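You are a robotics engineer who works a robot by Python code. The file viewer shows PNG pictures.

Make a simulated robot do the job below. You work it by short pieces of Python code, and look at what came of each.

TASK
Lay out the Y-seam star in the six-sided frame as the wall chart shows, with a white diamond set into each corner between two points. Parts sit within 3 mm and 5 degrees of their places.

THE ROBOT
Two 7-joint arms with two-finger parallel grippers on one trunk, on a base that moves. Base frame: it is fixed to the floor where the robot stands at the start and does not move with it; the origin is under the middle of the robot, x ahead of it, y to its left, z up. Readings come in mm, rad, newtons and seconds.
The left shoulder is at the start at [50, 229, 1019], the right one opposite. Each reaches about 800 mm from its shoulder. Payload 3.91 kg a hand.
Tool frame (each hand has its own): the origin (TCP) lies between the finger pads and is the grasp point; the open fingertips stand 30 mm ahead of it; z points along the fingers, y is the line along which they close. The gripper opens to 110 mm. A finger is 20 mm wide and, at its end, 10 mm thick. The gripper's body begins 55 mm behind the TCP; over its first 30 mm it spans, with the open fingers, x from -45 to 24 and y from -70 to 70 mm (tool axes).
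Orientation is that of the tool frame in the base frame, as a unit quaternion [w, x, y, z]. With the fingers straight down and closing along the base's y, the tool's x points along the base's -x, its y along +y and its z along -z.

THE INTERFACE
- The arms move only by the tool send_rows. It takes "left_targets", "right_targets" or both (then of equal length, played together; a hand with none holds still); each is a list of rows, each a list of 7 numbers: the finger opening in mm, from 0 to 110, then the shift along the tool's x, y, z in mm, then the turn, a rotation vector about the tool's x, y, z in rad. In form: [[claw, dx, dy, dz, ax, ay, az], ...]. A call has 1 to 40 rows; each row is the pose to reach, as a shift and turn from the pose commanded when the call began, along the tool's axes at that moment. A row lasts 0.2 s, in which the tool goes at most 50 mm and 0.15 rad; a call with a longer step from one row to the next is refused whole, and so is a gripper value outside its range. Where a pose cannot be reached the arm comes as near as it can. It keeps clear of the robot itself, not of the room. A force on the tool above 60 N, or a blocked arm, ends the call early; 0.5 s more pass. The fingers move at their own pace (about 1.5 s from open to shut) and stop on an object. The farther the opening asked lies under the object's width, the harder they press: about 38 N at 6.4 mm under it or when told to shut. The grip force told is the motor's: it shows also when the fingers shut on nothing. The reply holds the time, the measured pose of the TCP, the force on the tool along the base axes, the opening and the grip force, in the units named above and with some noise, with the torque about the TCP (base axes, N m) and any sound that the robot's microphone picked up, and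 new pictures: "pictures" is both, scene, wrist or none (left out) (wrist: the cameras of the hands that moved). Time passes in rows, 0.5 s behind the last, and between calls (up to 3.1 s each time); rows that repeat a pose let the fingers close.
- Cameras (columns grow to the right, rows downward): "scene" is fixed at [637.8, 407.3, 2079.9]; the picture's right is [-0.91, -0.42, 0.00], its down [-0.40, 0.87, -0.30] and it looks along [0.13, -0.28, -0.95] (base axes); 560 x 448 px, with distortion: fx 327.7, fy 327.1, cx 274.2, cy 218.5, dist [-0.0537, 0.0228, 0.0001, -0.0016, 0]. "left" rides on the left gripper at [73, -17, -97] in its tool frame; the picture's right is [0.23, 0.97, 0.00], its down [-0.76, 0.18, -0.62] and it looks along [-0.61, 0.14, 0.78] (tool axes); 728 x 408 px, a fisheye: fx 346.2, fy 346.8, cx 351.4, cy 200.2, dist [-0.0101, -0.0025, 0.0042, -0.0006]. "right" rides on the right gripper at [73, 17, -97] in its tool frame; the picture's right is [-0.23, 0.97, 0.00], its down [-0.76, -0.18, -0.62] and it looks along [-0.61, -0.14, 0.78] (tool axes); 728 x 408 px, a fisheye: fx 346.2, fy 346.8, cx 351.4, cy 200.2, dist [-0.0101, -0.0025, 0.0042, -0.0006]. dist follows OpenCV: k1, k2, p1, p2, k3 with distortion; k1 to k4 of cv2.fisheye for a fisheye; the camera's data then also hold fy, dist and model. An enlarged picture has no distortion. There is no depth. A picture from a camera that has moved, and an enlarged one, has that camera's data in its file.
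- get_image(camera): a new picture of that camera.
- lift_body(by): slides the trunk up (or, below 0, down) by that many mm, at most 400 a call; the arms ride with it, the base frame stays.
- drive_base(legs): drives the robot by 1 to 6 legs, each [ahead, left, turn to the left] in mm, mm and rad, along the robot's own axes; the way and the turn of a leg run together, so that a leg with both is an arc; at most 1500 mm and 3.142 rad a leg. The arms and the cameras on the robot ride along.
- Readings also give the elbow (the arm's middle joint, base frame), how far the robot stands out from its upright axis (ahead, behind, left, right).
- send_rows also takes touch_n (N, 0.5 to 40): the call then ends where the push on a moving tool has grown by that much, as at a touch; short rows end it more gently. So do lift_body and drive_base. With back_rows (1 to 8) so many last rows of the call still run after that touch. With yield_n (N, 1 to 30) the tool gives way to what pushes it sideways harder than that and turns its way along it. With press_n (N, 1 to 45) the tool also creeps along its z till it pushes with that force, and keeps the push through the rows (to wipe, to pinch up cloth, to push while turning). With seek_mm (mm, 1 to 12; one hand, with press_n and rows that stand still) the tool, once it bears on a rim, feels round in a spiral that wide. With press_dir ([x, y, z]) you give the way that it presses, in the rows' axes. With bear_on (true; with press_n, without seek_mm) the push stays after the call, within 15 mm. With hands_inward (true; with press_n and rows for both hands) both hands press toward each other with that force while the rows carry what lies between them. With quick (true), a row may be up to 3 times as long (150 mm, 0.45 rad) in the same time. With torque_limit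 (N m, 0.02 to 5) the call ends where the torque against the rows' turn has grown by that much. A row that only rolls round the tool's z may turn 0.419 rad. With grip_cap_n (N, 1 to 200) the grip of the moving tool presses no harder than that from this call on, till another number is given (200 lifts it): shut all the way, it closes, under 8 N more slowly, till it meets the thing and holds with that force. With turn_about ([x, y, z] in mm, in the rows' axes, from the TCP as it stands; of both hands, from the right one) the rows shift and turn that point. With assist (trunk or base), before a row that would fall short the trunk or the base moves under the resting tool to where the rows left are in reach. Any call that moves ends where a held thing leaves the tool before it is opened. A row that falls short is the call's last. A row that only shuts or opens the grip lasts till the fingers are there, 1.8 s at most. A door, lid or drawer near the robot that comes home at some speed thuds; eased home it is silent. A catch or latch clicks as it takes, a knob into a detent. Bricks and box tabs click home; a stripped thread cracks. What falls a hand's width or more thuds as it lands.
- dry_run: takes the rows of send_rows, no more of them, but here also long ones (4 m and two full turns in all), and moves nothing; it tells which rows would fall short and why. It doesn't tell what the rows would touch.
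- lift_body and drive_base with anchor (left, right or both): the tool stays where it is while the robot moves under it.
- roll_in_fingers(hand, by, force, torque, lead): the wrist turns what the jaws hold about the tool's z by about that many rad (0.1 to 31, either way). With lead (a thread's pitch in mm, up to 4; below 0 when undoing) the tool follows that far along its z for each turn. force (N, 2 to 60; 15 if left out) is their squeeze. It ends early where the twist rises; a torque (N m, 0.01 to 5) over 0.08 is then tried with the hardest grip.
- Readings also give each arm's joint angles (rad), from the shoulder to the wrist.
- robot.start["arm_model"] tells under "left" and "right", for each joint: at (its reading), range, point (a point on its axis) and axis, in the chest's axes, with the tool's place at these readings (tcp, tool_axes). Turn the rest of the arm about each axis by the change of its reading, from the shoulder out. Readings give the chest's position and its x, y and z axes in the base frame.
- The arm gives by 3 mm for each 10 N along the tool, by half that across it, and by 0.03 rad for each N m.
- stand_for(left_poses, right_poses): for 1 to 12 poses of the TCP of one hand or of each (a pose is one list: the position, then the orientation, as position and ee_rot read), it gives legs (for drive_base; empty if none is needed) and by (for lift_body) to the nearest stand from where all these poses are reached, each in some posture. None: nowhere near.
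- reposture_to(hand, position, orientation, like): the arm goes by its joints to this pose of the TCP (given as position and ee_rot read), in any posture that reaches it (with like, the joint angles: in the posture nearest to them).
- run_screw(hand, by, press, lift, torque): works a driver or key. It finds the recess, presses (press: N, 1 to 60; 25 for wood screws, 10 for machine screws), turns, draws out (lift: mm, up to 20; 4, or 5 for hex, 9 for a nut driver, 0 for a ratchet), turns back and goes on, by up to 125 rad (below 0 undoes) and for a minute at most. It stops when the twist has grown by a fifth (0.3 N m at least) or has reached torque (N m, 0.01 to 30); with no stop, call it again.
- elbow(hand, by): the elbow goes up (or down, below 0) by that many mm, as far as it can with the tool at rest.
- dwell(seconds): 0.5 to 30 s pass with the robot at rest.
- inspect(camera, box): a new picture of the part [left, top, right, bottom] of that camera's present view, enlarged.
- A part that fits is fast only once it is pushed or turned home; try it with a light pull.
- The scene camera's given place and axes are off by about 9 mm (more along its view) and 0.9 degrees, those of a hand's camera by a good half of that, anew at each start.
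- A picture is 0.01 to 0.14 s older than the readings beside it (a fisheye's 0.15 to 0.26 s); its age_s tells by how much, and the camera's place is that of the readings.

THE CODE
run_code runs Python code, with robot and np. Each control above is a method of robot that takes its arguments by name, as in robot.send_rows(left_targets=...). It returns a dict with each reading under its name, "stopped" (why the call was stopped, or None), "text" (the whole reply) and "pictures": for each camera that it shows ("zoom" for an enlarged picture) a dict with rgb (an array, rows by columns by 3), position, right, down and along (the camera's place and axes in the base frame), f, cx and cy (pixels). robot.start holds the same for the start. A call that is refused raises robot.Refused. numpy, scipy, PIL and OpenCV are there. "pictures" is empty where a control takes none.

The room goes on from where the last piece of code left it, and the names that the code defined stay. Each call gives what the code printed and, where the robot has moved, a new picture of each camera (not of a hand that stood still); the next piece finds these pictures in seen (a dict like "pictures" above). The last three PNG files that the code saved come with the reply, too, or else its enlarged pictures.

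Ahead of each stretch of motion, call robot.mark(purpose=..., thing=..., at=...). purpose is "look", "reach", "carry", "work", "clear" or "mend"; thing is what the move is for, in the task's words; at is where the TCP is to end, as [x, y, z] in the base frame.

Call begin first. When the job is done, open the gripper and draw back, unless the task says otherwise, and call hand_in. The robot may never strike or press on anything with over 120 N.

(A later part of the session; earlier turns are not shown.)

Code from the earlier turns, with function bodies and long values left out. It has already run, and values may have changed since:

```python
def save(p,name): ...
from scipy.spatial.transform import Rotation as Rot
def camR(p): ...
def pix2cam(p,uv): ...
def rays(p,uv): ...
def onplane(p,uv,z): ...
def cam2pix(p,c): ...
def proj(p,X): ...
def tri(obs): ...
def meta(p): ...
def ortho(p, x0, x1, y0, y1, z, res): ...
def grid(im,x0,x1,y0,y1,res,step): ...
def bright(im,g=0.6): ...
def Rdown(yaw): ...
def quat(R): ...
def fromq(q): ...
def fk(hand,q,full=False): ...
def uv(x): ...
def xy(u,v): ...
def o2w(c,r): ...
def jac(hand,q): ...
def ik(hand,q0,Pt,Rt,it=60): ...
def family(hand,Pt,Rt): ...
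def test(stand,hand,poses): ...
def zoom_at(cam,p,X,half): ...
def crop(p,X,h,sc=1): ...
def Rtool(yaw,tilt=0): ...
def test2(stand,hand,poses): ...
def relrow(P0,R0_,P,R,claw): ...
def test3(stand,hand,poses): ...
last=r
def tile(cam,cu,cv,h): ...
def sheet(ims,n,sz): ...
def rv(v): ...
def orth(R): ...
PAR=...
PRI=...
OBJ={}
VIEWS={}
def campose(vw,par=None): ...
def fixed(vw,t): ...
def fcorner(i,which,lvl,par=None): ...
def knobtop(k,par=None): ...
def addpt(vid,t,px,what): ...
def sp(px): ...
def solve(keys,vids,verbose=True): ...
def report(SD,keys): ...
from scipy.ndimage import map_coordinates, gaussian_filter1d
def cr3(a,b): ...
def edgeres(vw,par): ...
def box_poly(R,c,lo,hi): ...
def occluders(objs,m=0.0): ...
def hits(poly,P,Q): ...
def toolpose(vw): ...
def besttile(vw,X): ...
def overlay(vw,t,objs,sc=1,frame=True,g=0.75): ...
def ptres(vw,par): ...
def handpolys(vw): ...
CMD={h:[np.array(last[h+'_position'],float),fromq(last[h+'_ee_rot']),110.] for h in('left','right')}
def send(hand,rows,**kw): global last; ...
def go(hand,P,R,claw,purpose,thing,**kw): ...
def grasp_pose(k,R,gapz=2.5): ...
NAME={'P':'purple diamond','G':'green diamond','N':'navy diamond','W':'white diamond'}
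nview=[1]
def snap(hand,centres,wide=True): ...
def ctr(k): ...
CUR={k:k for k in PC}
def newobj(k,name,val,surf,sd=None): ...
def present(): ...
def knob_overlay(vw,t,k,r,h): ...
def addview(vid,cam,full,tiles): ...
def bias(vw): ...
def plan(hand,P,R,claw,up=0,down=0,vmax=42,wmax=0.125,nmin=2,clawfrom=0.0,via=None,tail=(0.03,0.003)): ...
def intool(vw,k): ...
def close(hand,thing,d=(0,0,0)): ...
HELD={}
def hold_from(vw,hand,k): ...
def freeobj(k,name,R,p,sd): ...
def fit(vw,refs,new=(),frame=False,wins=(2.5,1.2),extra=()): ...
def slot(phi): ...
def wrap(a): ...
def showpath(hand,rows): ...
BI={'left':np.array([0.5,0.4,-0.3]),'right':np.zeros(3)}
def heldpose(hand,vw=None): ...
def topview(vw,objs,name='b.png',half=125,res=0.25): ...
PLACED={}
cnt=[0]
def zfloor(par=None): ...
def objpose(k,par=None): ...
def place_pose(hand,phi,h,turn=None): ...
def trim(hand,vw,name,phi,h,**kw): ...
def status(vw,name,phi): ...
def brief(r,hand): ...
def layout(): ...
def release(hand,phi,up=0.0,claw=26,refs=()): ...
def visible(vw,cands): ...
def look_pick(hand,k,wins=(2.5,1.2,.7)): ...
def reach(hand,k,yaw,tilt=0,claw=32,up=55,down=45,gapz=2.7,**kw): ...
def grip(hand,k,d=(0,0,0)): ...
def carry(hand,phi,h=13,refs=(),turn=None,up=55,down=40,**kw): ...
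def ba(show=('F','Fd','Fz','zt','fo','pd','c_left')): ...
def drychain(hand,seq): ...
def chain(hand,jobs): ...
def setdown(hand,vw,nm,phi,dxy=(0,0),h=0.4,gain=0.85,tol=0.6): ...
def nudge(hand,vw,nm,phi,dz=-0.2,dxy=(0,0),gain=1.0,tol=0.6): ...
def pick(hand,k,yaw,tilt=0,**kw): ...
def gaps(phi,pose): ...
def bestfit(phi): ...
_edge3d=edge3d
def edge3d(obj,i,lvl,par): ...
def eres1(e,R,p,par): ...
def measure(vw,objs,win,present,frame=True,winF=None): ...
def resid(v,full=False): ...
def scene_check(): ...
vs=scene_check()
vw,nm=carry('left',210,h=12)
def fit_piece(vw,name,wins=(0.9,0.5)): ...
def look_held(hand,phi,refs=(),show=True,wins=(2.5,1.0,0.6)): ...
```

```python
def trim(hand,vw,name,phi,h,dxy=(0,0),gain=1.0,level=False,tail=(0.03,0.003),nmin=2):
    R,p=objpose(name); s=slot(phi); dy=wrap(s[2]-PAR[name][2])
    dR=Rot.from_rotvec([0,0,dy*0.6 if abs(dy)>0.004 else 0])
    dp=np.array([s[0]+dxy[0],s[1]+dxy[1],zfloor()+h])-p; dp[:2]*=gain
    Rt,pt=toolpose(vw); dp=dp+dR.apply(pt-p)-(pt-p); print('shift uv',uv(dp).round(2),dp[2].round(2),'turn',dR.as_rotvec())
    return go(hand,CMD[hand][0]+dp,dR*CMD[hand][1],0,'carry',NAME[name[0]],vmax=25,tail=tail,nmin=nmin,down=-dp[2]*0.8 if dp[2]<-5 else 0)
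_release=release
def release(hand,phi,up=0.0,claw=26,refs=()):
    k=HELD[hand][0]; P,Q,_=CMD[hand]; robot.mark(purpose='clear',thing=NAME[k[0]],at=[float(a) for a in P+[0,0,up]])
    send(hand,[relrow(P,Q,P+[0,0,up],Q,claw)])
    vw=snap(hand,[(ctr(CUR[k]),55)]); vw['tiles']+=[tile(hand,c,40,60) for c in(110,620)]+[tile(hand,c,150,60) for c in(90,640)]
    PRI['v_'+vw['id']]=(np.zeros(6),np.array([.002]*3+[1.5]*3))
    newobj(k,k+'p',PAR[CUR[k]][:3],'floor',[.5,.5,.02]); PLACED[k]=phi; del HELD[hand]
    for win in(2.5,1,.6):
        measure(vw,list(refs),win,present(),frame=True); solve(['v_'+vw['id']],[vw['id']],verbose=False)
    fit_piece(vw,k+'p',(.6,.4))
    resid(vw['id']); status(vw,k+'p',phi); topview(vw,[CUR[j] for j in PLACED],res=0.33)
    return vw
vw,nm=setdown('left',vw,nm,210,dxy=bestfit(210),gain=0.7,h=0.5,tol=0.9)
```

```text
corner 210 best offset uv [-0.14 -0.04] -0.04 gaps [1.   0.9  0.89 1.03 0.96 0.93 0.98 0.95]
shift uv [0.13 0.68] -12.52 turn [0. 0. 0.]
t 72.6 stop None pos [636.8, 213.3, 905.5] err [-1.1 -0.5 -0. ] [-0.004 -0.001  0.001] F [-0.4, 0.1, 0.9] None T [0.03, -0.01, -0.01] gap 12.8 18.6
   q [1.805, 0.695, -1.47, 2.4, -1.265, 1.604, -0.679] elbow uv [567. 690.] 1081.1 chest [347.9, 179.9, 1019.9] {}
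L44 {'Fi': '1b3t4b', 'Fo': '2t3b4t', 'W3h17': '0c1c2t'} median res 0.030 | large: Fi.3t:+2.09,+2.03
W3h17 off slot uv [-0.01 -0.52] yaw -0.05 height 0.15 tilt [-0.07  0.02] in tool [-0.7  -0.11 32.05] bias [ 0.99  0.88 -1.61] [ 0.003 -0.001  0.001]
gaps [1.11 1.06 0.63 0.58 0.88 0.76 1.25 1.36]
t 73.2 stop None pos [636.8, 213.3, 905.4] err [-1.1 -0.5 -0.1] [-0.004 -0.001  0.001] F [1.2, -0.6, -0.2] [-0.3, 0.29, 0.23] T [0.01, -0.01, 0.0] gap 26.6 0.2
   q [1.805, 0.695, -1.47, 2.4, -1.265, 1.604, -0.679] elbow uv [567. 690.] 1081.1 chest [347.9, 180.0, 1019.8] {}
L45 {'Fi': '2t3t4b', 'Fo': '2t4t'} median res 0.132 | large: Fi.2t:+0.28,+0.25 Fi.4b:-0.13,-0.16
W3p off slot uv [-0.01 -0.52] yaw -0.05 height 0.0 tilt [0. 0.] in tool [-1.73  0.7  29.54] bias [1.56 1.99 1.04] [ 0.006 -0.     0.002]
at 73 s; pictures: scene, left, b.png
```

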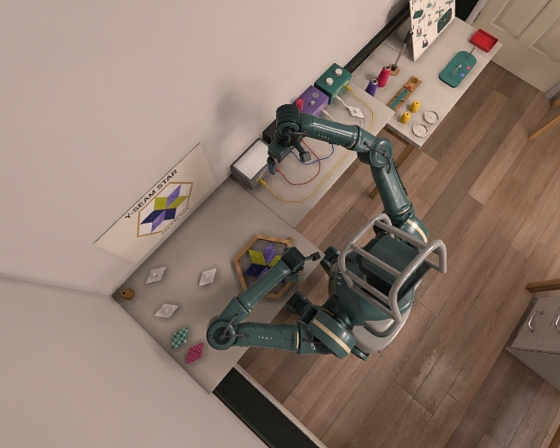

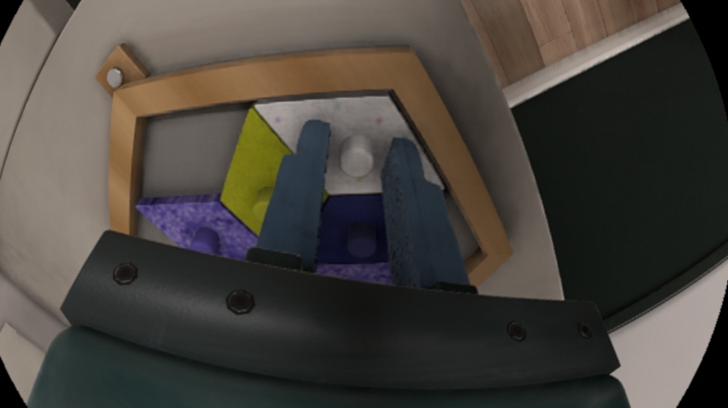

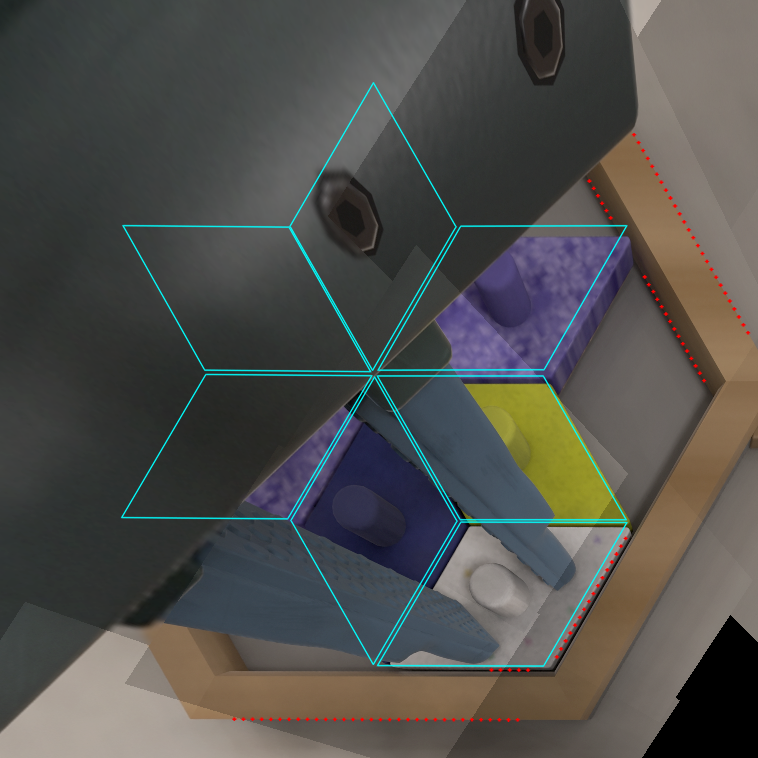

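```python
def localize(vw,refs=()):
    PAR['v_'+vw['id']]=np.zeros(6); col=[CUR[k] for k in PLACED if k[0] in'GP']+list(refs)
    for win in(2.5,1.5,0.8,0.5):
        measure(vw,col,win,present(),frame=True)
        if win>1: vw['obs']=[e for e in vw['obs'] if e['obj']!='Fi']
        for e in vw['obs']:
            if e['obj'][0] in'GP': e['s']=max(e['s'],0.25)
        solve(['v_'+vw['id']],[vw['id']],verbose=False)
def snapF(hand,X):
    vw=snap(hand,[(X,55)]); vw['tiles']+=[tile(hand,c,40,60) for c in(110,620)]+[tile(hand,c,150,60) for c in(90,640)]
    PRI['v_'+vw['id']]=(np.zeros(6),np.array([.002]*3+[1.5]*3)); return vw
def look_held(hand,phi,refs=(),show=True):
    k=HELD[hand][0]; cnt[0]+=1; name=k+'h%d'%cnt[0]; vw=snapF(hand,heldpose(hand)[1])
    freeobj(k,name,*heldpose(hand,vw),[2,2,.05,1,.01,.01]); localize(vw,refs)
    freeobj(k,name,*heldpose(hand,vw),[.5,.5,.02,.2,.004,.004]); fit_piece(vw,name)
    resid(vw['id']); status(vw,name,phi); hold_from(vw,hand,k); print('gaps',gaps(phi,PAR[name][:3]).round(2))
    if show: topview(vw,[name]+[CUR[j] for j in PLACED])
    return vw,name
def release(hand,phi,up=0.0,claw=26,refs=()):
    k=HELD[hand][0]; P,Q,_=CMD[hand]; robot.mark(purpose='clear',thing=NAME[k[0]],at=[float(a) for a in P+[0,0,up]])
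    send(hand,[relrow(P,Q,P+[0,0,up],Q,claw)]); vw=snapF(hand,ctr(CUR[k]))
    newobj(k,k+'p',PAR[CUR[k]][:3],'floor',[.5,.5,.02]); PLACED[k]=phi; del HELD[hand]
    localize(vw,refs); fit_piece(vw,k+'p',(.6,.4))
    resid(vw['id']); status(vw,k+'p',phi); topview(vw,[CUR[j] for j in PLACED],res=0.33)
    return vw
localize(vw); fit_piece(vw,'W3p',(.6,.4)); resid(vw['id']); status(vw,'W3p',210); topview(vw,[CUR[j] for j in PLACED],res=0.3)
VIEWS['L44']['obs']=[e for e in VIEWS['L44']['obs'] if not(e['obj']=='Fi' and e['i']==3)]
```

```text
L45 {'P1p': '1b2t', 'G1p': '2t3t', 'Fi': '2t3t4b', 'Fo': '2t3b4t', 'W3p': '0c1c2t3t'} median res 0.058 | large: Fi.2t:+0.63,+0.61 Fi.3t:+1.09,+1.98
W3p off slot uv [-0.09 -0.45] yaw -0.17 height 0.0 tilt [0. 0.] in tool [-0.73 -0.09 31.76] bias [ 1.1   0.76 -1.17] [0.005 0.001 0.001]
at 73 s; pictures: b.png
```

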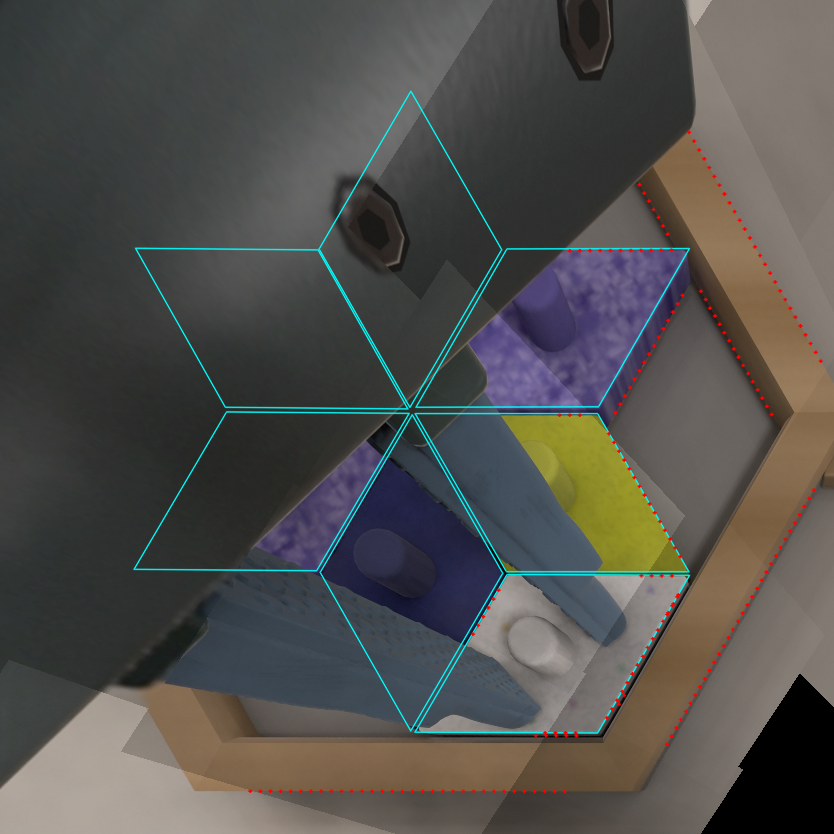

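```python
def localize(vw,refs=()):
    PAR['v_'+vw['id']]=np.zeros(6); col=[CUR[k] for k in PLACED if k[0] in'GP']+list(refs)
    for win in(2.5,1.5,0.8,0.5):
        measure(vw,col,win,present(),frame=True)
        vw['obs']=[e for e in vw['obs'] if e['obj']!='Fi' or (win<1 and e['lvl']==0)]
        for e in vw['obs']:
            if e['obj'][0] in'GP': e['s']=max(e['s'],0.25)
        solve(['v_'+vw['id']],[vw['id']],verbose=False)
vw['obs']=[e for e in vw['obs'] if e['obj']!='Fi' or e['lvl']==0]
BI['left']=np.array([0.75,0.1,-1.0])
vw=pick('left','W4',28,-12,gapz=2.0)
vw,nm=carry('left',150,h=12)
```

```text
[(548, 390, 915), (558, 400, 940), (585, 427, 949), (613, 455, 951), (641, 484, 951), (669, 512, 949), (696, 540, 947), (724, 568, 942), (751, 595, 933), (765, 608, 912), (765, 609, 902), (765, 609, 901), (765, 609, 901)]
t 76.2 stop None pos [908.2, 357.7, 900.8] err [-1.  -1.9 -0.4] [ 0.    -0.004 -0.002] F [-0.7, 0.4, 0.1] None T [0.0, 0.01, 0.01] gap 31.5 0.0
   q [1.7, 0.927, -1.55, 1.401, -1.342, 1.824, -2.155] elbow uv [524. 740.] 1044.7 chest [347.9, 180.0, 1019.6] {}
L46 {'W4': '0t1c2t3t'} median res 0.201 | large: W4.0t:-0.21,-0.20 W4.1c:+0.38,+0.42 W4.2t:-0.20,-0.20
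plate top centre in tool [ 0.798  0.364 32.95 ] bias [-1.508  0.023  0.361]
grasp offset [ 2.461  0.364 -0.867] stands out [575.0, 295.0, 525.0, 341.0]
t 77.6 stop None pos [908.2, 357.7, 900.8] err [-1.  -1.9 -0.4] [ 0.    -0.004 -0.002] F [-0.4, 0.0, -0.2] [0.21, 0.04, 0.03] T [0.01, -0.02, 0.02] gap 12.6 18.0
   q [1.7, 0.927, -1.548, 1.401, -1.342, 1.822, -2.155] elbow uv [524. 740.] 1044.7 chest [347.9, 180.0, 1019.6] {}
L47 {'W4g': '0t1c2t'} median res 0.021 | large: 
moved [-1.069 -1.689 -0.006] in tool [-0.096 -0.617 33.607] bias [ 0.482  0.905 -0.411] [0.001 0.    0.004]
turn -28.6
[(765, 609, 910), (757, 603, 935), (728, 584, 948), (697, 564, 953), (665, 544, 954), (634, 524, 955), (603, 504, 953), (572, 484, 947), (556, 474, 930), (556, 473, 921), (556, 473, 919), (556, 473, 919), (556, 473, 919)]
t 80.3 stop None pos [668.8, 290.3, 919.0] err [-0.6 -0.8  0.2] [ 0.    -0.001  0.   ] F [-1.1, -0.6, 0.0] None T [0.0, 0.01, 0.0] gap 12.6 18.0
   q [1.831, 1.004, -1.518, 2.314, -1.079, 1.726, -1.808] elbow uv [498. 756.] 1068.6 chest [346.8, 178.7, 1019.9] {}
L48 {'G1p': '2t3t', 'Fi': '3b4b', 'Fo': '1t2b3t', 'W4h18': '0t1c2t'} median res 0.029 | large: G1p.2t:-0.16,-0.21
W4h18 off slot uv [ 0.15 -0.34] yaw 0.19 height 12.31 tilt [ 0.03 -0.06] in tool [-0.05 -0.64 33.59] bias [ 0.63  0.47 -1.29] [-0.    -0.001 -0.001]
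gaps [1.31 1.49 1.19 1.37 0.56 0.9  0.75 1.27]
at 80 s; pictures: scene, left, a.png, b.png
```

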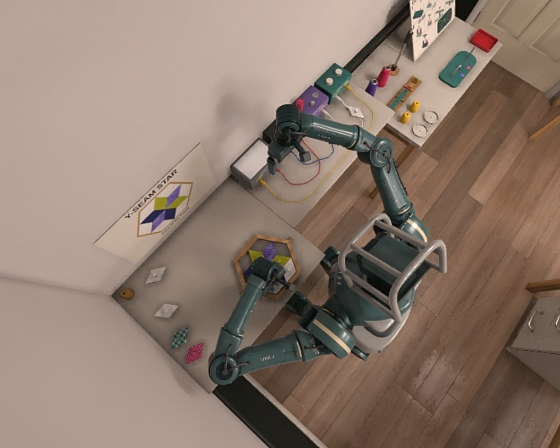

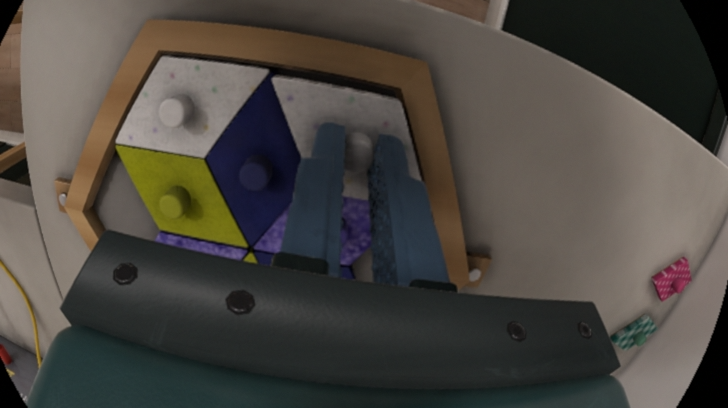

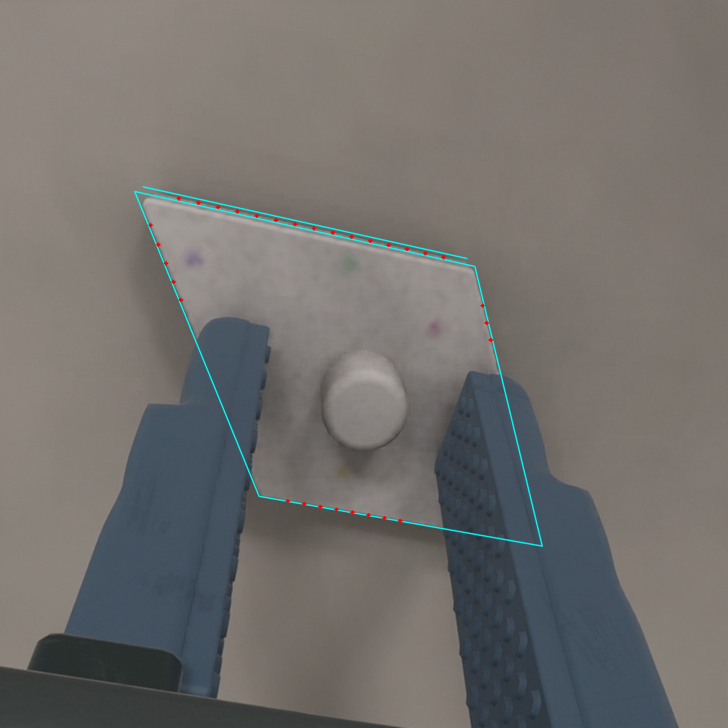

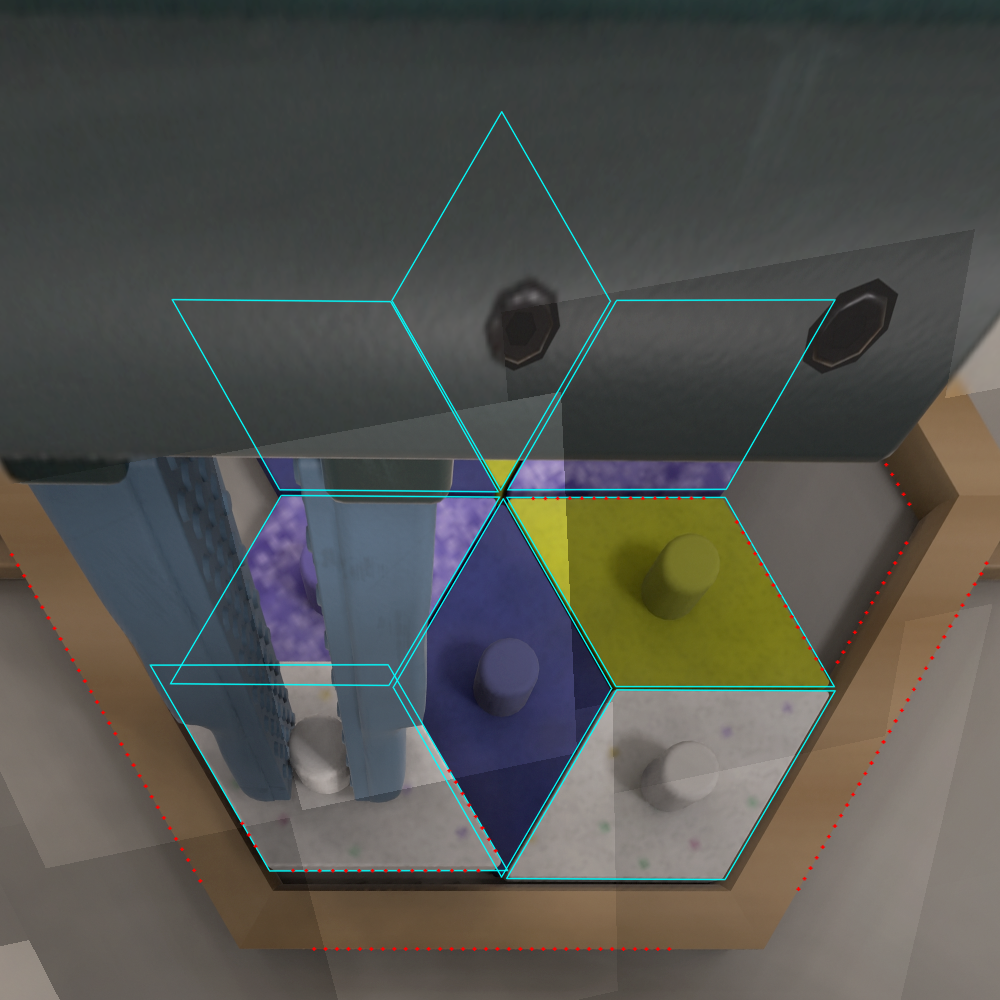

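```python
import itertools
def handpolys(vw):
    if vw['cam']=='scene': return {}
    Rt,pt=toolpose(vw); g=vw.get('gap',110)/2; m=0.3 if g<8 else 2
    return {'f1':box_poly(Rt,pt,[-11,g-m,-60],[11,g+13,31.5]),'f2':box_poly(Rt,pt,[-11,-g-13,-60],[11,-g+m,31.5]),
            'f3':box_poly(Rt,pt,[-11,g-m,-60],[11,g+19,8]),'f4':box_poly(Rt,pt,[-11,-g-19,-60],[11,-g+m,8]),'body':box_poly(Rt,pt,[-45,-75,-85],[22,75,-55])}
def disambiguate(vw,name,y0=-0.03,ysd=0.15):
    R,p=campose(vw); amb=[]
    for e in vw['obs']:
        if e['obj']==name and e['lvl']!=1:
            A,B,n,up,r=edge3d(name,e['i'],1,PAR); fac=n@(p-A)
            if 7.2*fac/np.hypot(fac,up@(p-A))<4.5 and sum(f['obj']==name and f['i']==e['i'] for f in vw['obs'])==1: amb.append(e)
    res=[]
    for combo in itertools.product((0,2),repeat=len(amb)):
        for e,l in zip(amb,combo): e['lvl']=l
        solve([name],[vw['id']],verbose=False)
        c=sum(np.sum((eres1(e,R,p,PAR)/e['s'])**2) for e in vw['obs'] if e['obj']==name)+((intool(vw,name)[1]-y0)/ysd)**2+np.sum(((PAR[name]-PRI[name][0])/PRI[name][1])[3:]**2)
        res.append((round(float(c),1),combo))
    print('edges',[e['i'] for e in amb],res)
    for e,l in zip(amb,min(res)[1]): e['lvl']=l
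    solve([name],[vw['id']],verbose=False)
freeobj('W4',nm,*objpose(nm),[2,2,.03,.3,.004,.004]); measure(vw,[nm],1.5,present(),frame=False); disambiguate(vw,nm)
resid(vw['id'],True); status(vw,nm,150); hold_from(vw,'left','W4'); print('gaps',gaps(150,PAR[nm][:3]).round(2))
save(overlay(vw,vw['tiles'][0],[nm],frame=False),'a.png')
def grip(hand,k,d=(0,0,0)):
    r=close(hand,NAME[k[0]],d)
    assert 10<r[hand+'_finger_gap']<15 and r[hand+'_grasp_force']>8,'grip?'
    name=CUR[k]; vw=snap(hand,[(ctr(name),55)])
    refs=visible(vw,[n for j,n in CUR.items() if j[0]!='X' and j!=k and j not in PLACED and OBJ[n]!='free'])
    freeobj(k,k+'g',*objpose(name),[2,2,.05,.3,.004,.004])
    fit(vw,refs,[k+'g'],wins=(2.5,1.5,1.2))
    if not refs: PRI[k+'g'][1][3]=1.0
    disambiguate(vw,k+'g',ysd=0.15 if hand=='left' else 0.4); fit_piece(vw,k+'g',(.5,)); resid(vw['id'])
    print('moved',PAR[k+'g'][:3]-PAR[name][:3],'in tool',intool(vw,k+'g'),'bias',bias(vw)[0],bias(vw)[1].as_rotvec())
    save(overlay(vw,vw['tiles'][0],[k+'g'],frame=False),'a.png')
    assert sum(e['obj']==k+'g' for e in vw['obs'])>=2,'edges?'
    hold_from(vw,hand,k); return vw
```

```text
edges [1] [(0.2, (0,)), (16.7, (2,))]
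L48 {'G1p': '2t3t', 'Fi': '3b4b', 'Fo': '1t2b3t', 'W4h18': '0t1b2t'} median res 0.029 | large: G1p.2t:-0.16,-0.21 G1p.3t:+0.04,+0.01 Fi.3b:+0.03,+0.05 Fi.4b:-0.04,-0.02 Fo.1t:+0.03,-0.06 Fo.2b:-0.04,-0.11 Fo.3t:+0.09,+0.02 W4h18.0t:-0.00,+0.02 W4h18.1b:-0.02,+0.01 W4h18.2t:+0.00,+0.01
W4h18 off slot uv [1.11 0.21] yaw 0.18 height 12.35 tilt [ 0.03 -0.06] in tool [-0.97 -0.08 33.36] bias [ 0.63  0.47 -1.29] [-0.    -0.001 -0.001]
gaps [ 1.32  1.49  2.14  2.31  0.57  0.9  -0.19  0.31]
at 80 s; pictures: a.png
```

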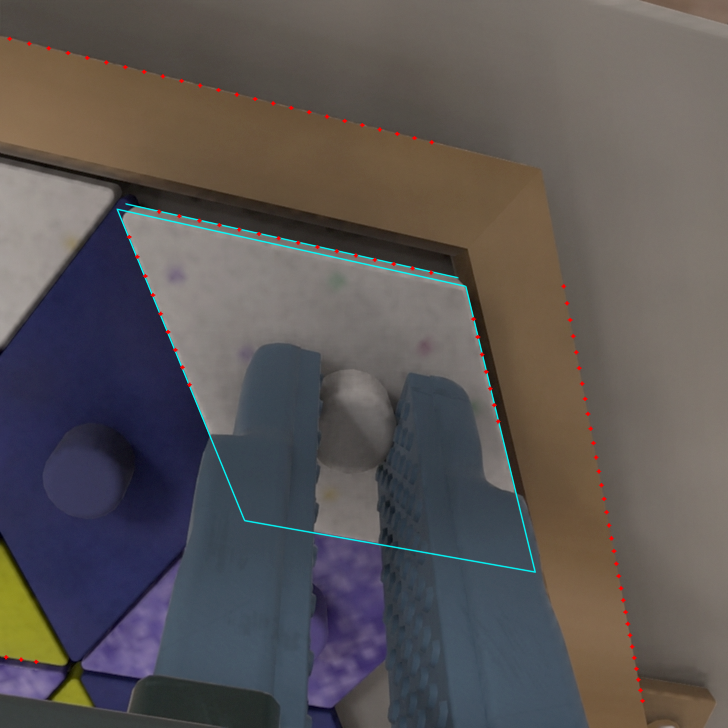

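```python
for v in('L46','L47'): del VIEWS[v]
vw,nm=setdown('left',vw,nm,150,dxy=bestfit(150),gain=0.9,h=0.5,tol=0.9)
```

```text
corner 150 best offset uv [ 0.02 -0.03] -0.1 gaps [1.1  1.17 0.96 1.19 1.18 1.09 1.12 1.03]
shift uv [-0.98 -0.21] -11.85 turn [0. 0. 0.]
t 81.4 stop None pos [668.0, 292.1, 907.0] err [-0.4  0.9  0. ] [ 0.    -0.001  0.   ] F [0.0, 0.6, 0.2] None T [0.0, -0.01, 0.04] gap 12.6 18.3
   q [1.805, 1.009, -1.532, 2.33, -1.114, 1.707, -1.806] elbow uv [500. 758.] 1063.6 chest [346.8, 178.7, 1019.9] {}
L49 {'G1p': '2t', 'P2p': '3t', 'Fi': '3b', 'Fo': '1t2b3t', 'W4h19': '0t1c2t'} median res 0.028 | large: G1p.2t:-0.13,-0.18 Fo.2b:-0.22,-0.25
W4h19 off slot uv [0.05 0.54] yaw 0.12 height 0.58 tilt [0.06 0.04] in tool [-1.   -0.08 33.34] bias [ 0.56 -0.16 -1.36] [ 0.001 -0.001 -0.001]
gaps [0.55 0.66 1.1  1.21 1.42 1.7  0.88 1.32]
t 82.0 stop None pos [668.0, 292.1, 907.0] err [-0.4  0.9  0. ] [ 0.    -0.001  0.   ] F [1.3, -0.6, -0.1] [-0.44, 0.42, -0.04] T [-0.01, 0.01, 0.0] gap 26.5 0.1
   q [1.805, 1.009, -1.532, 2.33, -1.114, 1.707, -1.806] elbow uv [500. 758.] 1063.6 chest [346.8, 178.7, 1019.9] {}
L50 {'G1p': '2t3t', 'P2p': '2t', 'Fi': '3b', 'Fo': '1t3t', 'W4p': '0t1c2t'} median res 0.062 | large: G1p.2t:+0.30,+0.29 G1p.3t:-0.29,-0.20
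W4p off slot uv [-0.14  0.42] yaw 0.77 height 0.0 tilt [0. 0.] in tool [-0.5  -0.39 34.72] bias [-0.02 -0.13 -2.03] [ 0.001 -0.     0.001]
at 82 s; pictures: scene, left, b.png
```

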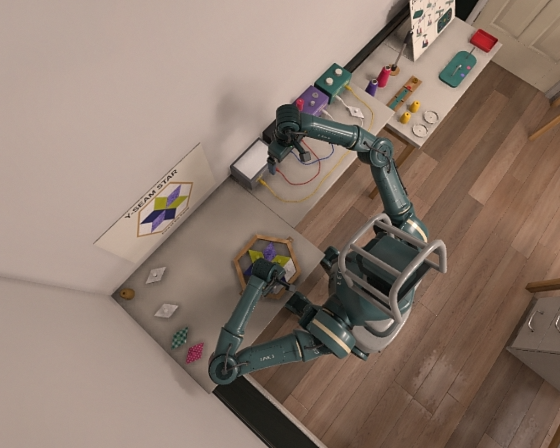

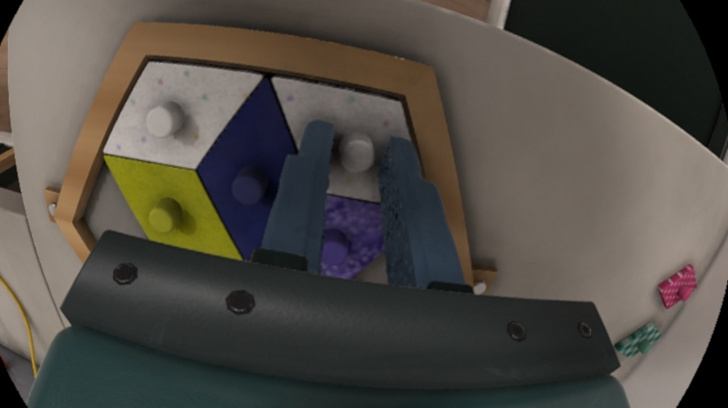

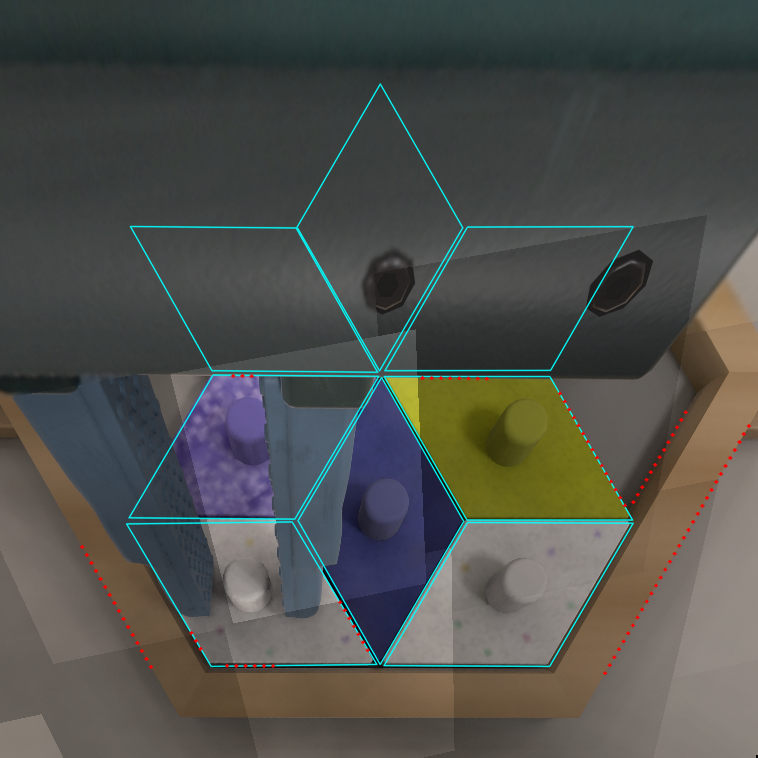

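```python
PAR['W4p']=PAR['W4h19'][:3].copy(); del VIEWS['L50']
def pick(hand,k,yaw,tilt=0,**kw):
    vw=reach(hand,k,yaw,tilt,**kw); name=CUR[k]
    Rg=CMD[hand][1]; exp=Rg.inv().apply(objpose(name)[1]+[0,0,PAR['pd'][1]]-grasp_pose(name,Rg,kw.get('gapz',2.7))); d=intool(vw,name)-exp
    R,p=campose(vw); res=[np.abs(eres1(e,R,p,PAR)).max() for e in vw['obs'] if e['obj']==name]
    print('grasp offset',d,'stands out',last['stands out'])
    assert last['stopped'] is None and sum(x<0.5 for x in res)>=3 and abs(d[0])<2.5 and abs(d[1])<2 and -1.2<d[2]<3.5 and np.linalg.norm(last[hand+'_force'])<3,'check before gripping'
    return grip(hand,k,tuple(Rg.inv().apply([0,0,-(d[2]-1.2)])) if d[2]>1.9 else (0,0,0))
vw=pick('left','W1',22,16,gapz=1.8)
vw,nm=carry('left',30,h=12)
```

```text
[(555, 473, 917), (568, 483, 940), (599, 505, 949), (631, 528, 951), (663, 551, 952), (695, 574, 952), (727, 597, 951), (759, 621, 949), (791, 644, 947), (823, 667, 944), (855, 690, 940), (886, 712, 931), (903, 724, 912), (904, 725, 902), (904, 725, 901), (904, 725, 901)]
t 85.3 stop None pos [1075.1, 430.6, 902.2] err [-0.7  0.4  1.1] [ 0.004  0.004 -0.003] F [-0.1, 0.8, 0.2] None T [0.03, 0.01, 0.0] gap 31.4 0.0
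   q [1.7, 0.78, -1.583, 0.878, -1.677, 1.443, -2.677] elbow uv [557. 711.] 1047.9 chest [346.4, 179.6, 1018.8] {}
L51 {'W1': '0c1b1c2t3t', 'W2': '2b2c3c'} median res 0.061 | large: W1.1c:+0.15,+0.20
plate top centre in tool [ 2.742  0.51  36.33 ] bias [ 0.611  0.708 -3.32 ]
grasp offset [0.537 0.51  2.223] stands out [660.0, 295.0, 498.0, 341.0]
t 86.2 stop None pos [1075.1, 429.8, 900.9] err [-0.7 -0.4  0.8] [-0.004 -0.    -0.004] F [0.5, 0.6, -0.2] None T [0.0, 0.0, 0.03] gap 13.5 4.9
   q [1.696, 0.784, -1.58, 0.881, -1.676, 1.436, -2.674] elbow uv [556. 713.] 1047.9 chest [346.4, 179.6, 1018.8] {}
Traceback (most recent call last):
  File "code63", line 10, in <module>
    vw=pick('left','W1',22,16,gapz=1.8)
  File "code63", line 9, in pick
    return grip(hand,k,tuple(Rg.inv().apply([0,0,-(d[2]-1.2)])) if d[2]>1.9 else (0,0,0))
  File "code61", line 28, in grip
    assert 10<r[hand+'_finger_gap']<15 and r[hand+'_grasp_force']>8,'grip?'
           ^^^^^^^^^^^^^^^^^^^^^^^^^^^^^^^^^^^^^^^^^^^^^^^^^^^^^^^^
AssertionError: grip?
at 86 s; pictures: scene, left, a.png
```

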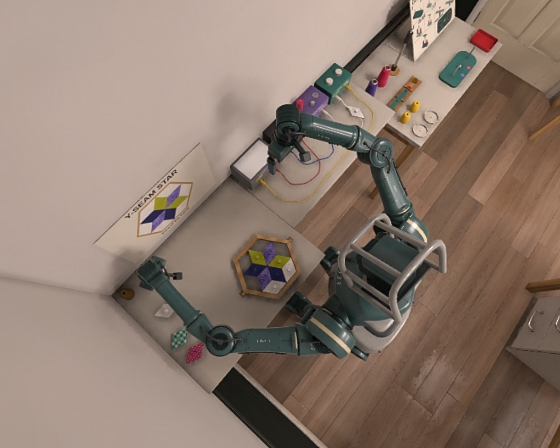

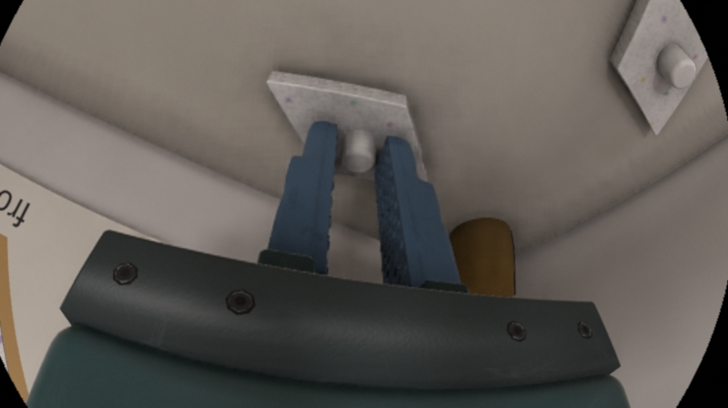

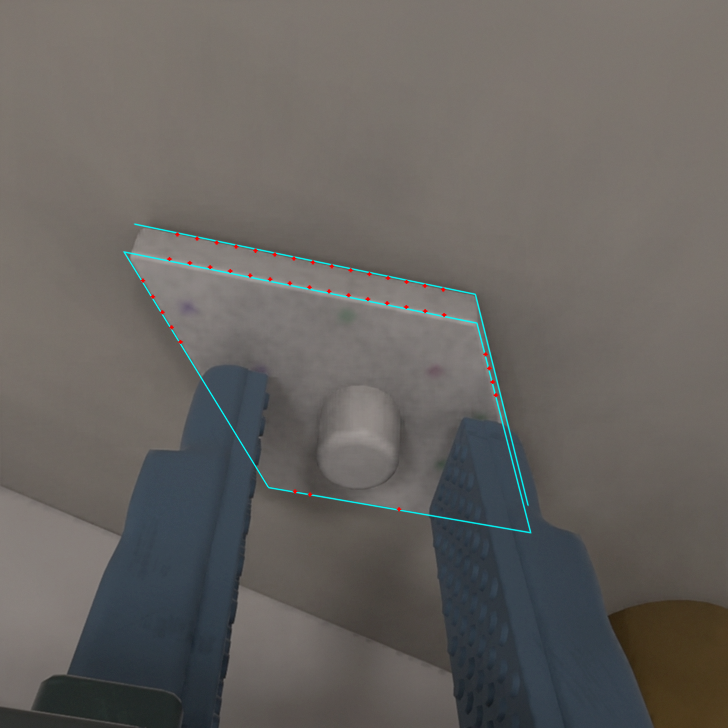

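```python
def close(hand,thing,d=(0,0,0)):
    robot.mark(purpose='reach',thing=thing,at=[float(a) for a in CMD[hand][0]+CMD[hand][1].apply(d)])
    return send(hand,[[0.,*map(float,d),0,0,0]]*(4 if any(d) else 1),grip_cap_n=20)
vw=grip('left','W1')
vw,nm=carry('left',30,h=12)
```

```text
t 86.6 stop None pos [1075.0, 429.8, 900.9] err [-0.8 -0.4  0.8] [-0.004 -0.    -0.004] F [0.7, 0.0, 1.2] [0.58, -0.37, 0.08] T [0.0, -0.02, -0.03] gap 12.6 18.9
   q [1.696, 0.784, -1.58, 0.883, -1.676, 1.436, -2.674] elbow uv [556. 713.] 1047.9 chest [346.4, 179.6, 1018.8] {}
L52 {'W2': '2b2c3c', 'W1g': '0c1b1c2t'} median res 0.074 | large: W1g.0c:+0.08,+0.21 W1g.1b:-0.17,+0.02 W1g.1c:+0.07,+0.26
edges [0] [(3.8, (0,)), (20.6, (2,))]
L52 {'W2': '2b2c3c', 'W1g': '0c1b1c2t'} median res 0.049 | large: W1g.1c:+0.17,+0.15
moved [-0.671 -0.415 -0.008] in tool [ 2.713  0.004 32.729] bias [ 0.491  0.329 -0.662] [ 0.003 -0.002  0.006]
turn 36.5
[(904, 725, 910), (896, 715, 934), (873, 687, 945), (849, 658, 950), (824, 629, 952), (800, 600, 954), (775, 571, 954), (751, 542, 953), (727, 513, 951), (703, 484, 946), (689, 468, 929), (688, 467, 920), (688, 467, 918), (688, 467, 918), (688, 467, 918)]
t 89.7 stop None pos [792.0, 247.2, 919.5] err [-2.6  0.7  1.3] [ 0.003  0.002 -0.002] F [-0.6, 0.1, 0.3] None T [-0.01, 0.01, 0.03] gap 12.5 19.0
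   q [1.89, 0.75, -1.66, 2.047, -1.517, 1.765, -0.873] elbow uv [552. 703.] 1092.9 chest [346.4, 179.6, 1018.9] {}
L53 {'P1p': '0t1t3t', 'G1p': '0t1t', 'P2p': '0t3t', 'G2p': '0t1t3b', 'Fi': '0b1b5b', 'Fo': '0t1t2t5t', 'W1h20': '0c1b1c2t'} median res 0.058 | large: P1p.3t:+0.25,+0.24 P2p.0t:-0.18,-0.14 G2p.3b:+0.32,+0.33 W1h20.1c:+0.15,+0.14
W1h20 off slot uv [-0.6  -1.38] yaw -0.22 height 12.81 tilt [-0.08 -0.33] in tool [ 2.75  0.03 32.76] bias [ 1.72  1.25 -1.84] [-0.     0.     0.005]
gaps [ 0.09  0.29 -0.53 -0.67  1.83  1.62  2.63  2.41]
at 90 s; pictures: scene, left, a.png, b.png
```

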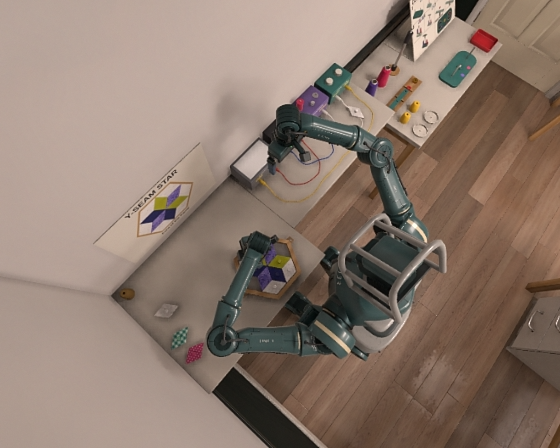

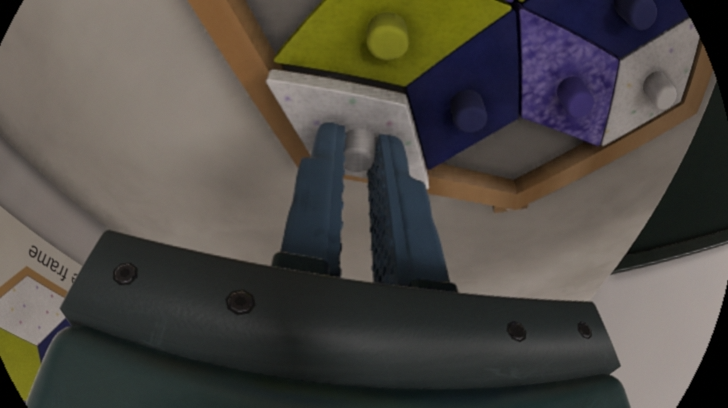

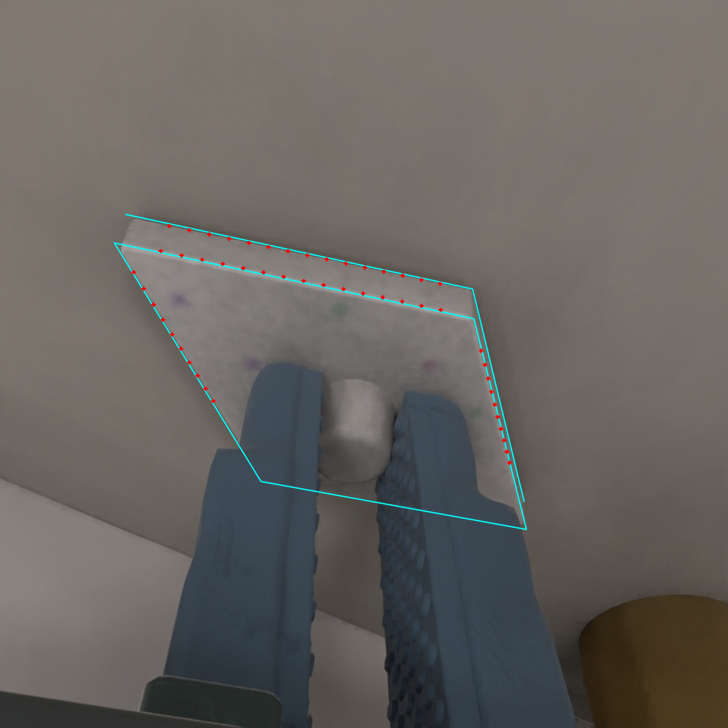

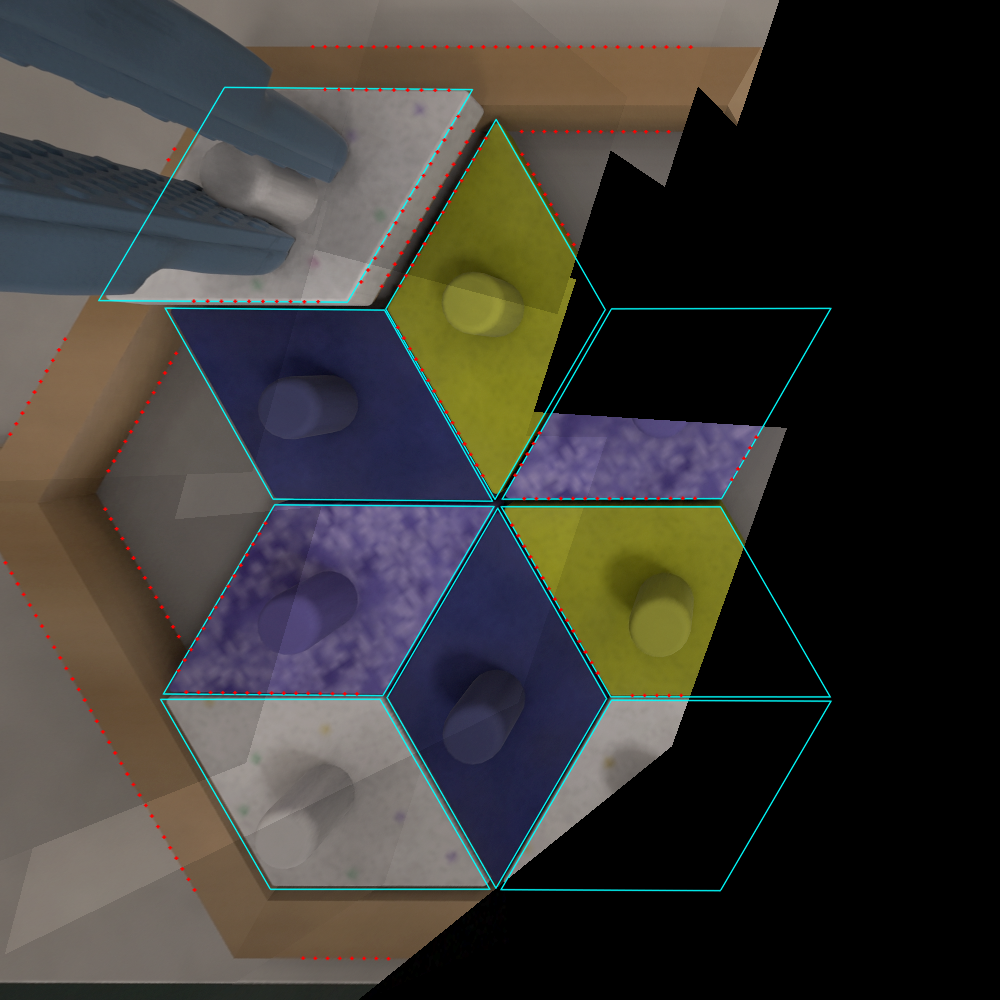

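```python
vw,nm=setdown('left',vw,nm,30,dxy=bestfit(30),gain=0.82,h=0.5,tol=0.95)
```

```text
corner 30 best offset uv [ 0.18 -0.03] -0.15 gaps [0.8  1.07 1.01 0.94 1.   0.86 1.05 0.91]
shift uv [0.64 1.11] -12.31 turn [0. 0. 0.]
t 90.8 stop None pos [794.3, 247.1, 906.9] err [-1.2 -0.2  1.1] [ 0.001  0.001 -0.003] F [-0.7, -0.4, 1.6] None T [-0.02, 0.03, -0.01] gap 12.6 18.8
   q [1.869, 0.754, -1.672, 2.053, -1.543, 1.747, -0.869] elbow uv [555. 700.] 1089.1 chest [346.3, 179.5, 1018.9] {}
L54 {'P1p': '0t1t3t', 'G1p': '0t1t', 'P2p': '0t3t', 'G2p': '0t1t3b', 'Fi': '0b1b5b', 'Fo': '0t1t2t5t', 'W1h21': '0c1c2t'} median res 0.072 | large: P1p.3t:+0.25,+0.24 P2p.0t:-0.16,-0.13 G2p.3b:+0.30,+0.31
W1h21 off slot uv [ 0.17 -1.17] yaw -0.05 height 1.04 tilt [-0.19 -0.36] in tool [ 3.5  -0.47 32.58] bias [ 1.63  1.25 -2.43] [-0.     0.001  0.005]
gaps [0.74 1.1  0.   0.03 0.94 0.89 2.01 1.97]
NOT RELEASED
at 91 s; pictures: scene, left, b.png
```

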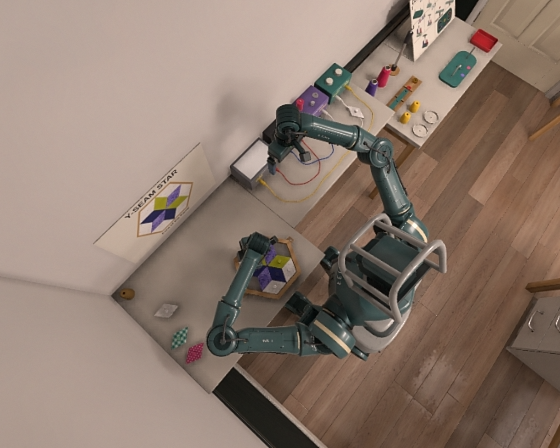

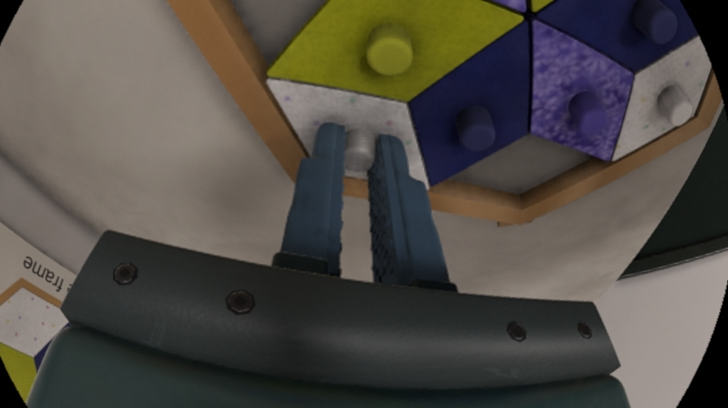

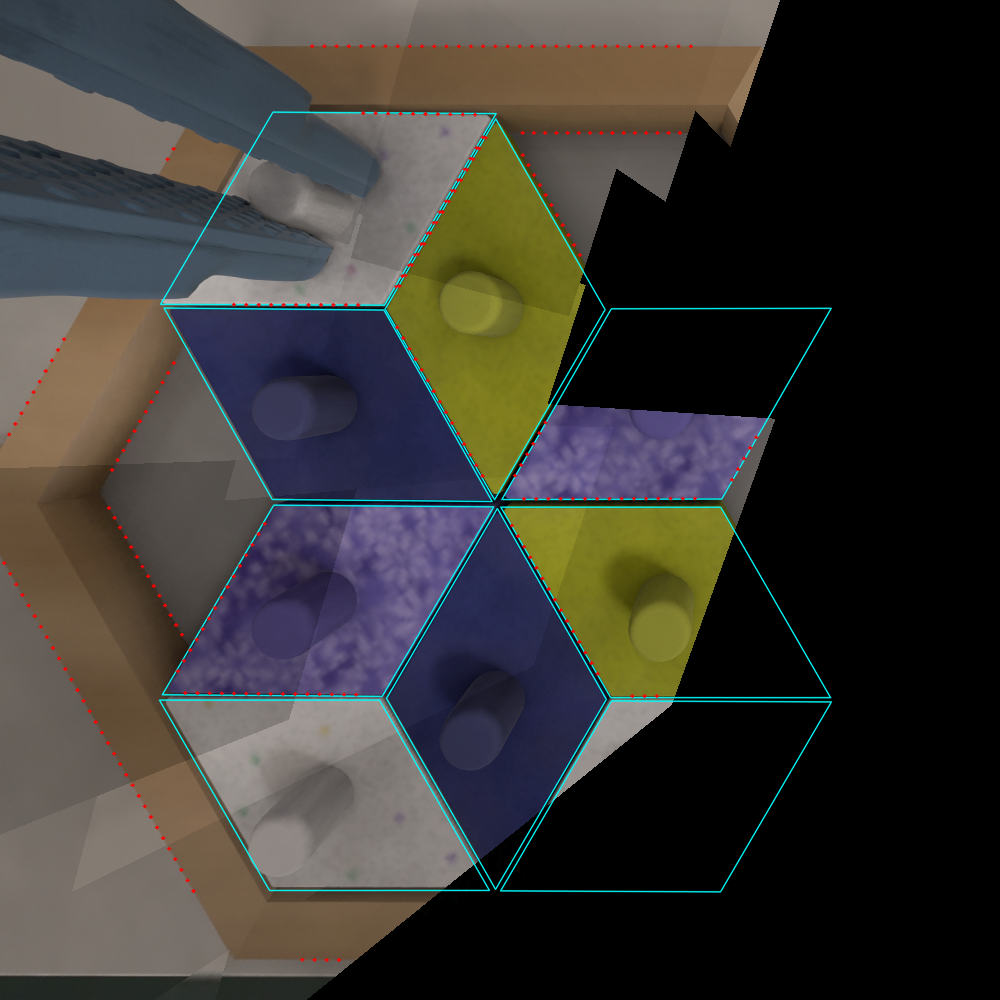

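```python
CUR['W1']='W1h20'; hold_from(VIEWS['L53'],'left','W1')
freeobj('W1',nm,*heldpose('left',vw),[.5,.5,.02,.2,.004,.004]); fit_piece(vw,nm,(.35,)); resid(vw['id']); status(vw,nm,30); hold_from(vw,'left','W1')
g=gaps(30,PAR[nm][:3]); print(g.round(2))
fit_piece.__defaults__=((0.45,0.35),)
assert g.min()>0.1
vw=release('left',30)
```

```text
L54 {'P1p': '0t1t3t', 'G1p': '0t1t', 'P2p': '0t3t', 'G2p': '0t1t3b', 'Fi': '0b1b5b', 'Fo': '0t1t2t5t', 'W1h21': '0c1c2t'} median res 0.068 | large: P1p.3t:+0.25,+0.24 P2p.0t:-0.16,-0.13 G2p.3b:+0.30,+0.31
W1h21 off slot uv [ 0.17 -0.62] yaw -0.08 height 1.09 tilt [-0.16 -0.33] in tool [ 3.04 -0.18 32.66] bias [ 1.63  1.25 -2.43] [-0.     0.001  0.005]
[0.75 1.08 0.48 0.48 0.96 0.89 1.55 1.48]
t 91.4 stop None pos [793.8, 247.1, 906.2] err [-1.7 -0.2  0.4] [ 0.001  0.001 -0.003] F [0.5, 0.8, 2.1] [-0.63, 0.5, 1.89] T [-0.01, 0.03, -0.02] gap 25.4 0.0
   q [1.868, 0.754, -1.674, 2.056, -1.545, 1.747, -0.867] elbow uv [555. 700.] 1089.1 chest [346.3, 179.6, 1018.9] {}
L55 {'P1p': '0t1t3t', 'G1p': '0t1t', 'P2p': '0t3t', 'G2p': '0t1t3b', 'Fi': '0b1b5b', 'Fo': '0t1t2t5t', 'W1p': '0c1c2t'} median res 0.067 | large: P1p.3t:+0.25,+0.23 P2p.0t:-0.17,-0.13 G2p.3b:+0.31,+0.32
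W1p off slot uv [ 0.46 -0.91] yaw 0.34 height 0.0 tilt [0. 0.] in tool [ 3.16 -1.17 33.18] bias [ 2.05  0.85 -1.87] [-0.    -0.     0.005]
at 91 s; pictures: scene, left, b.png
```

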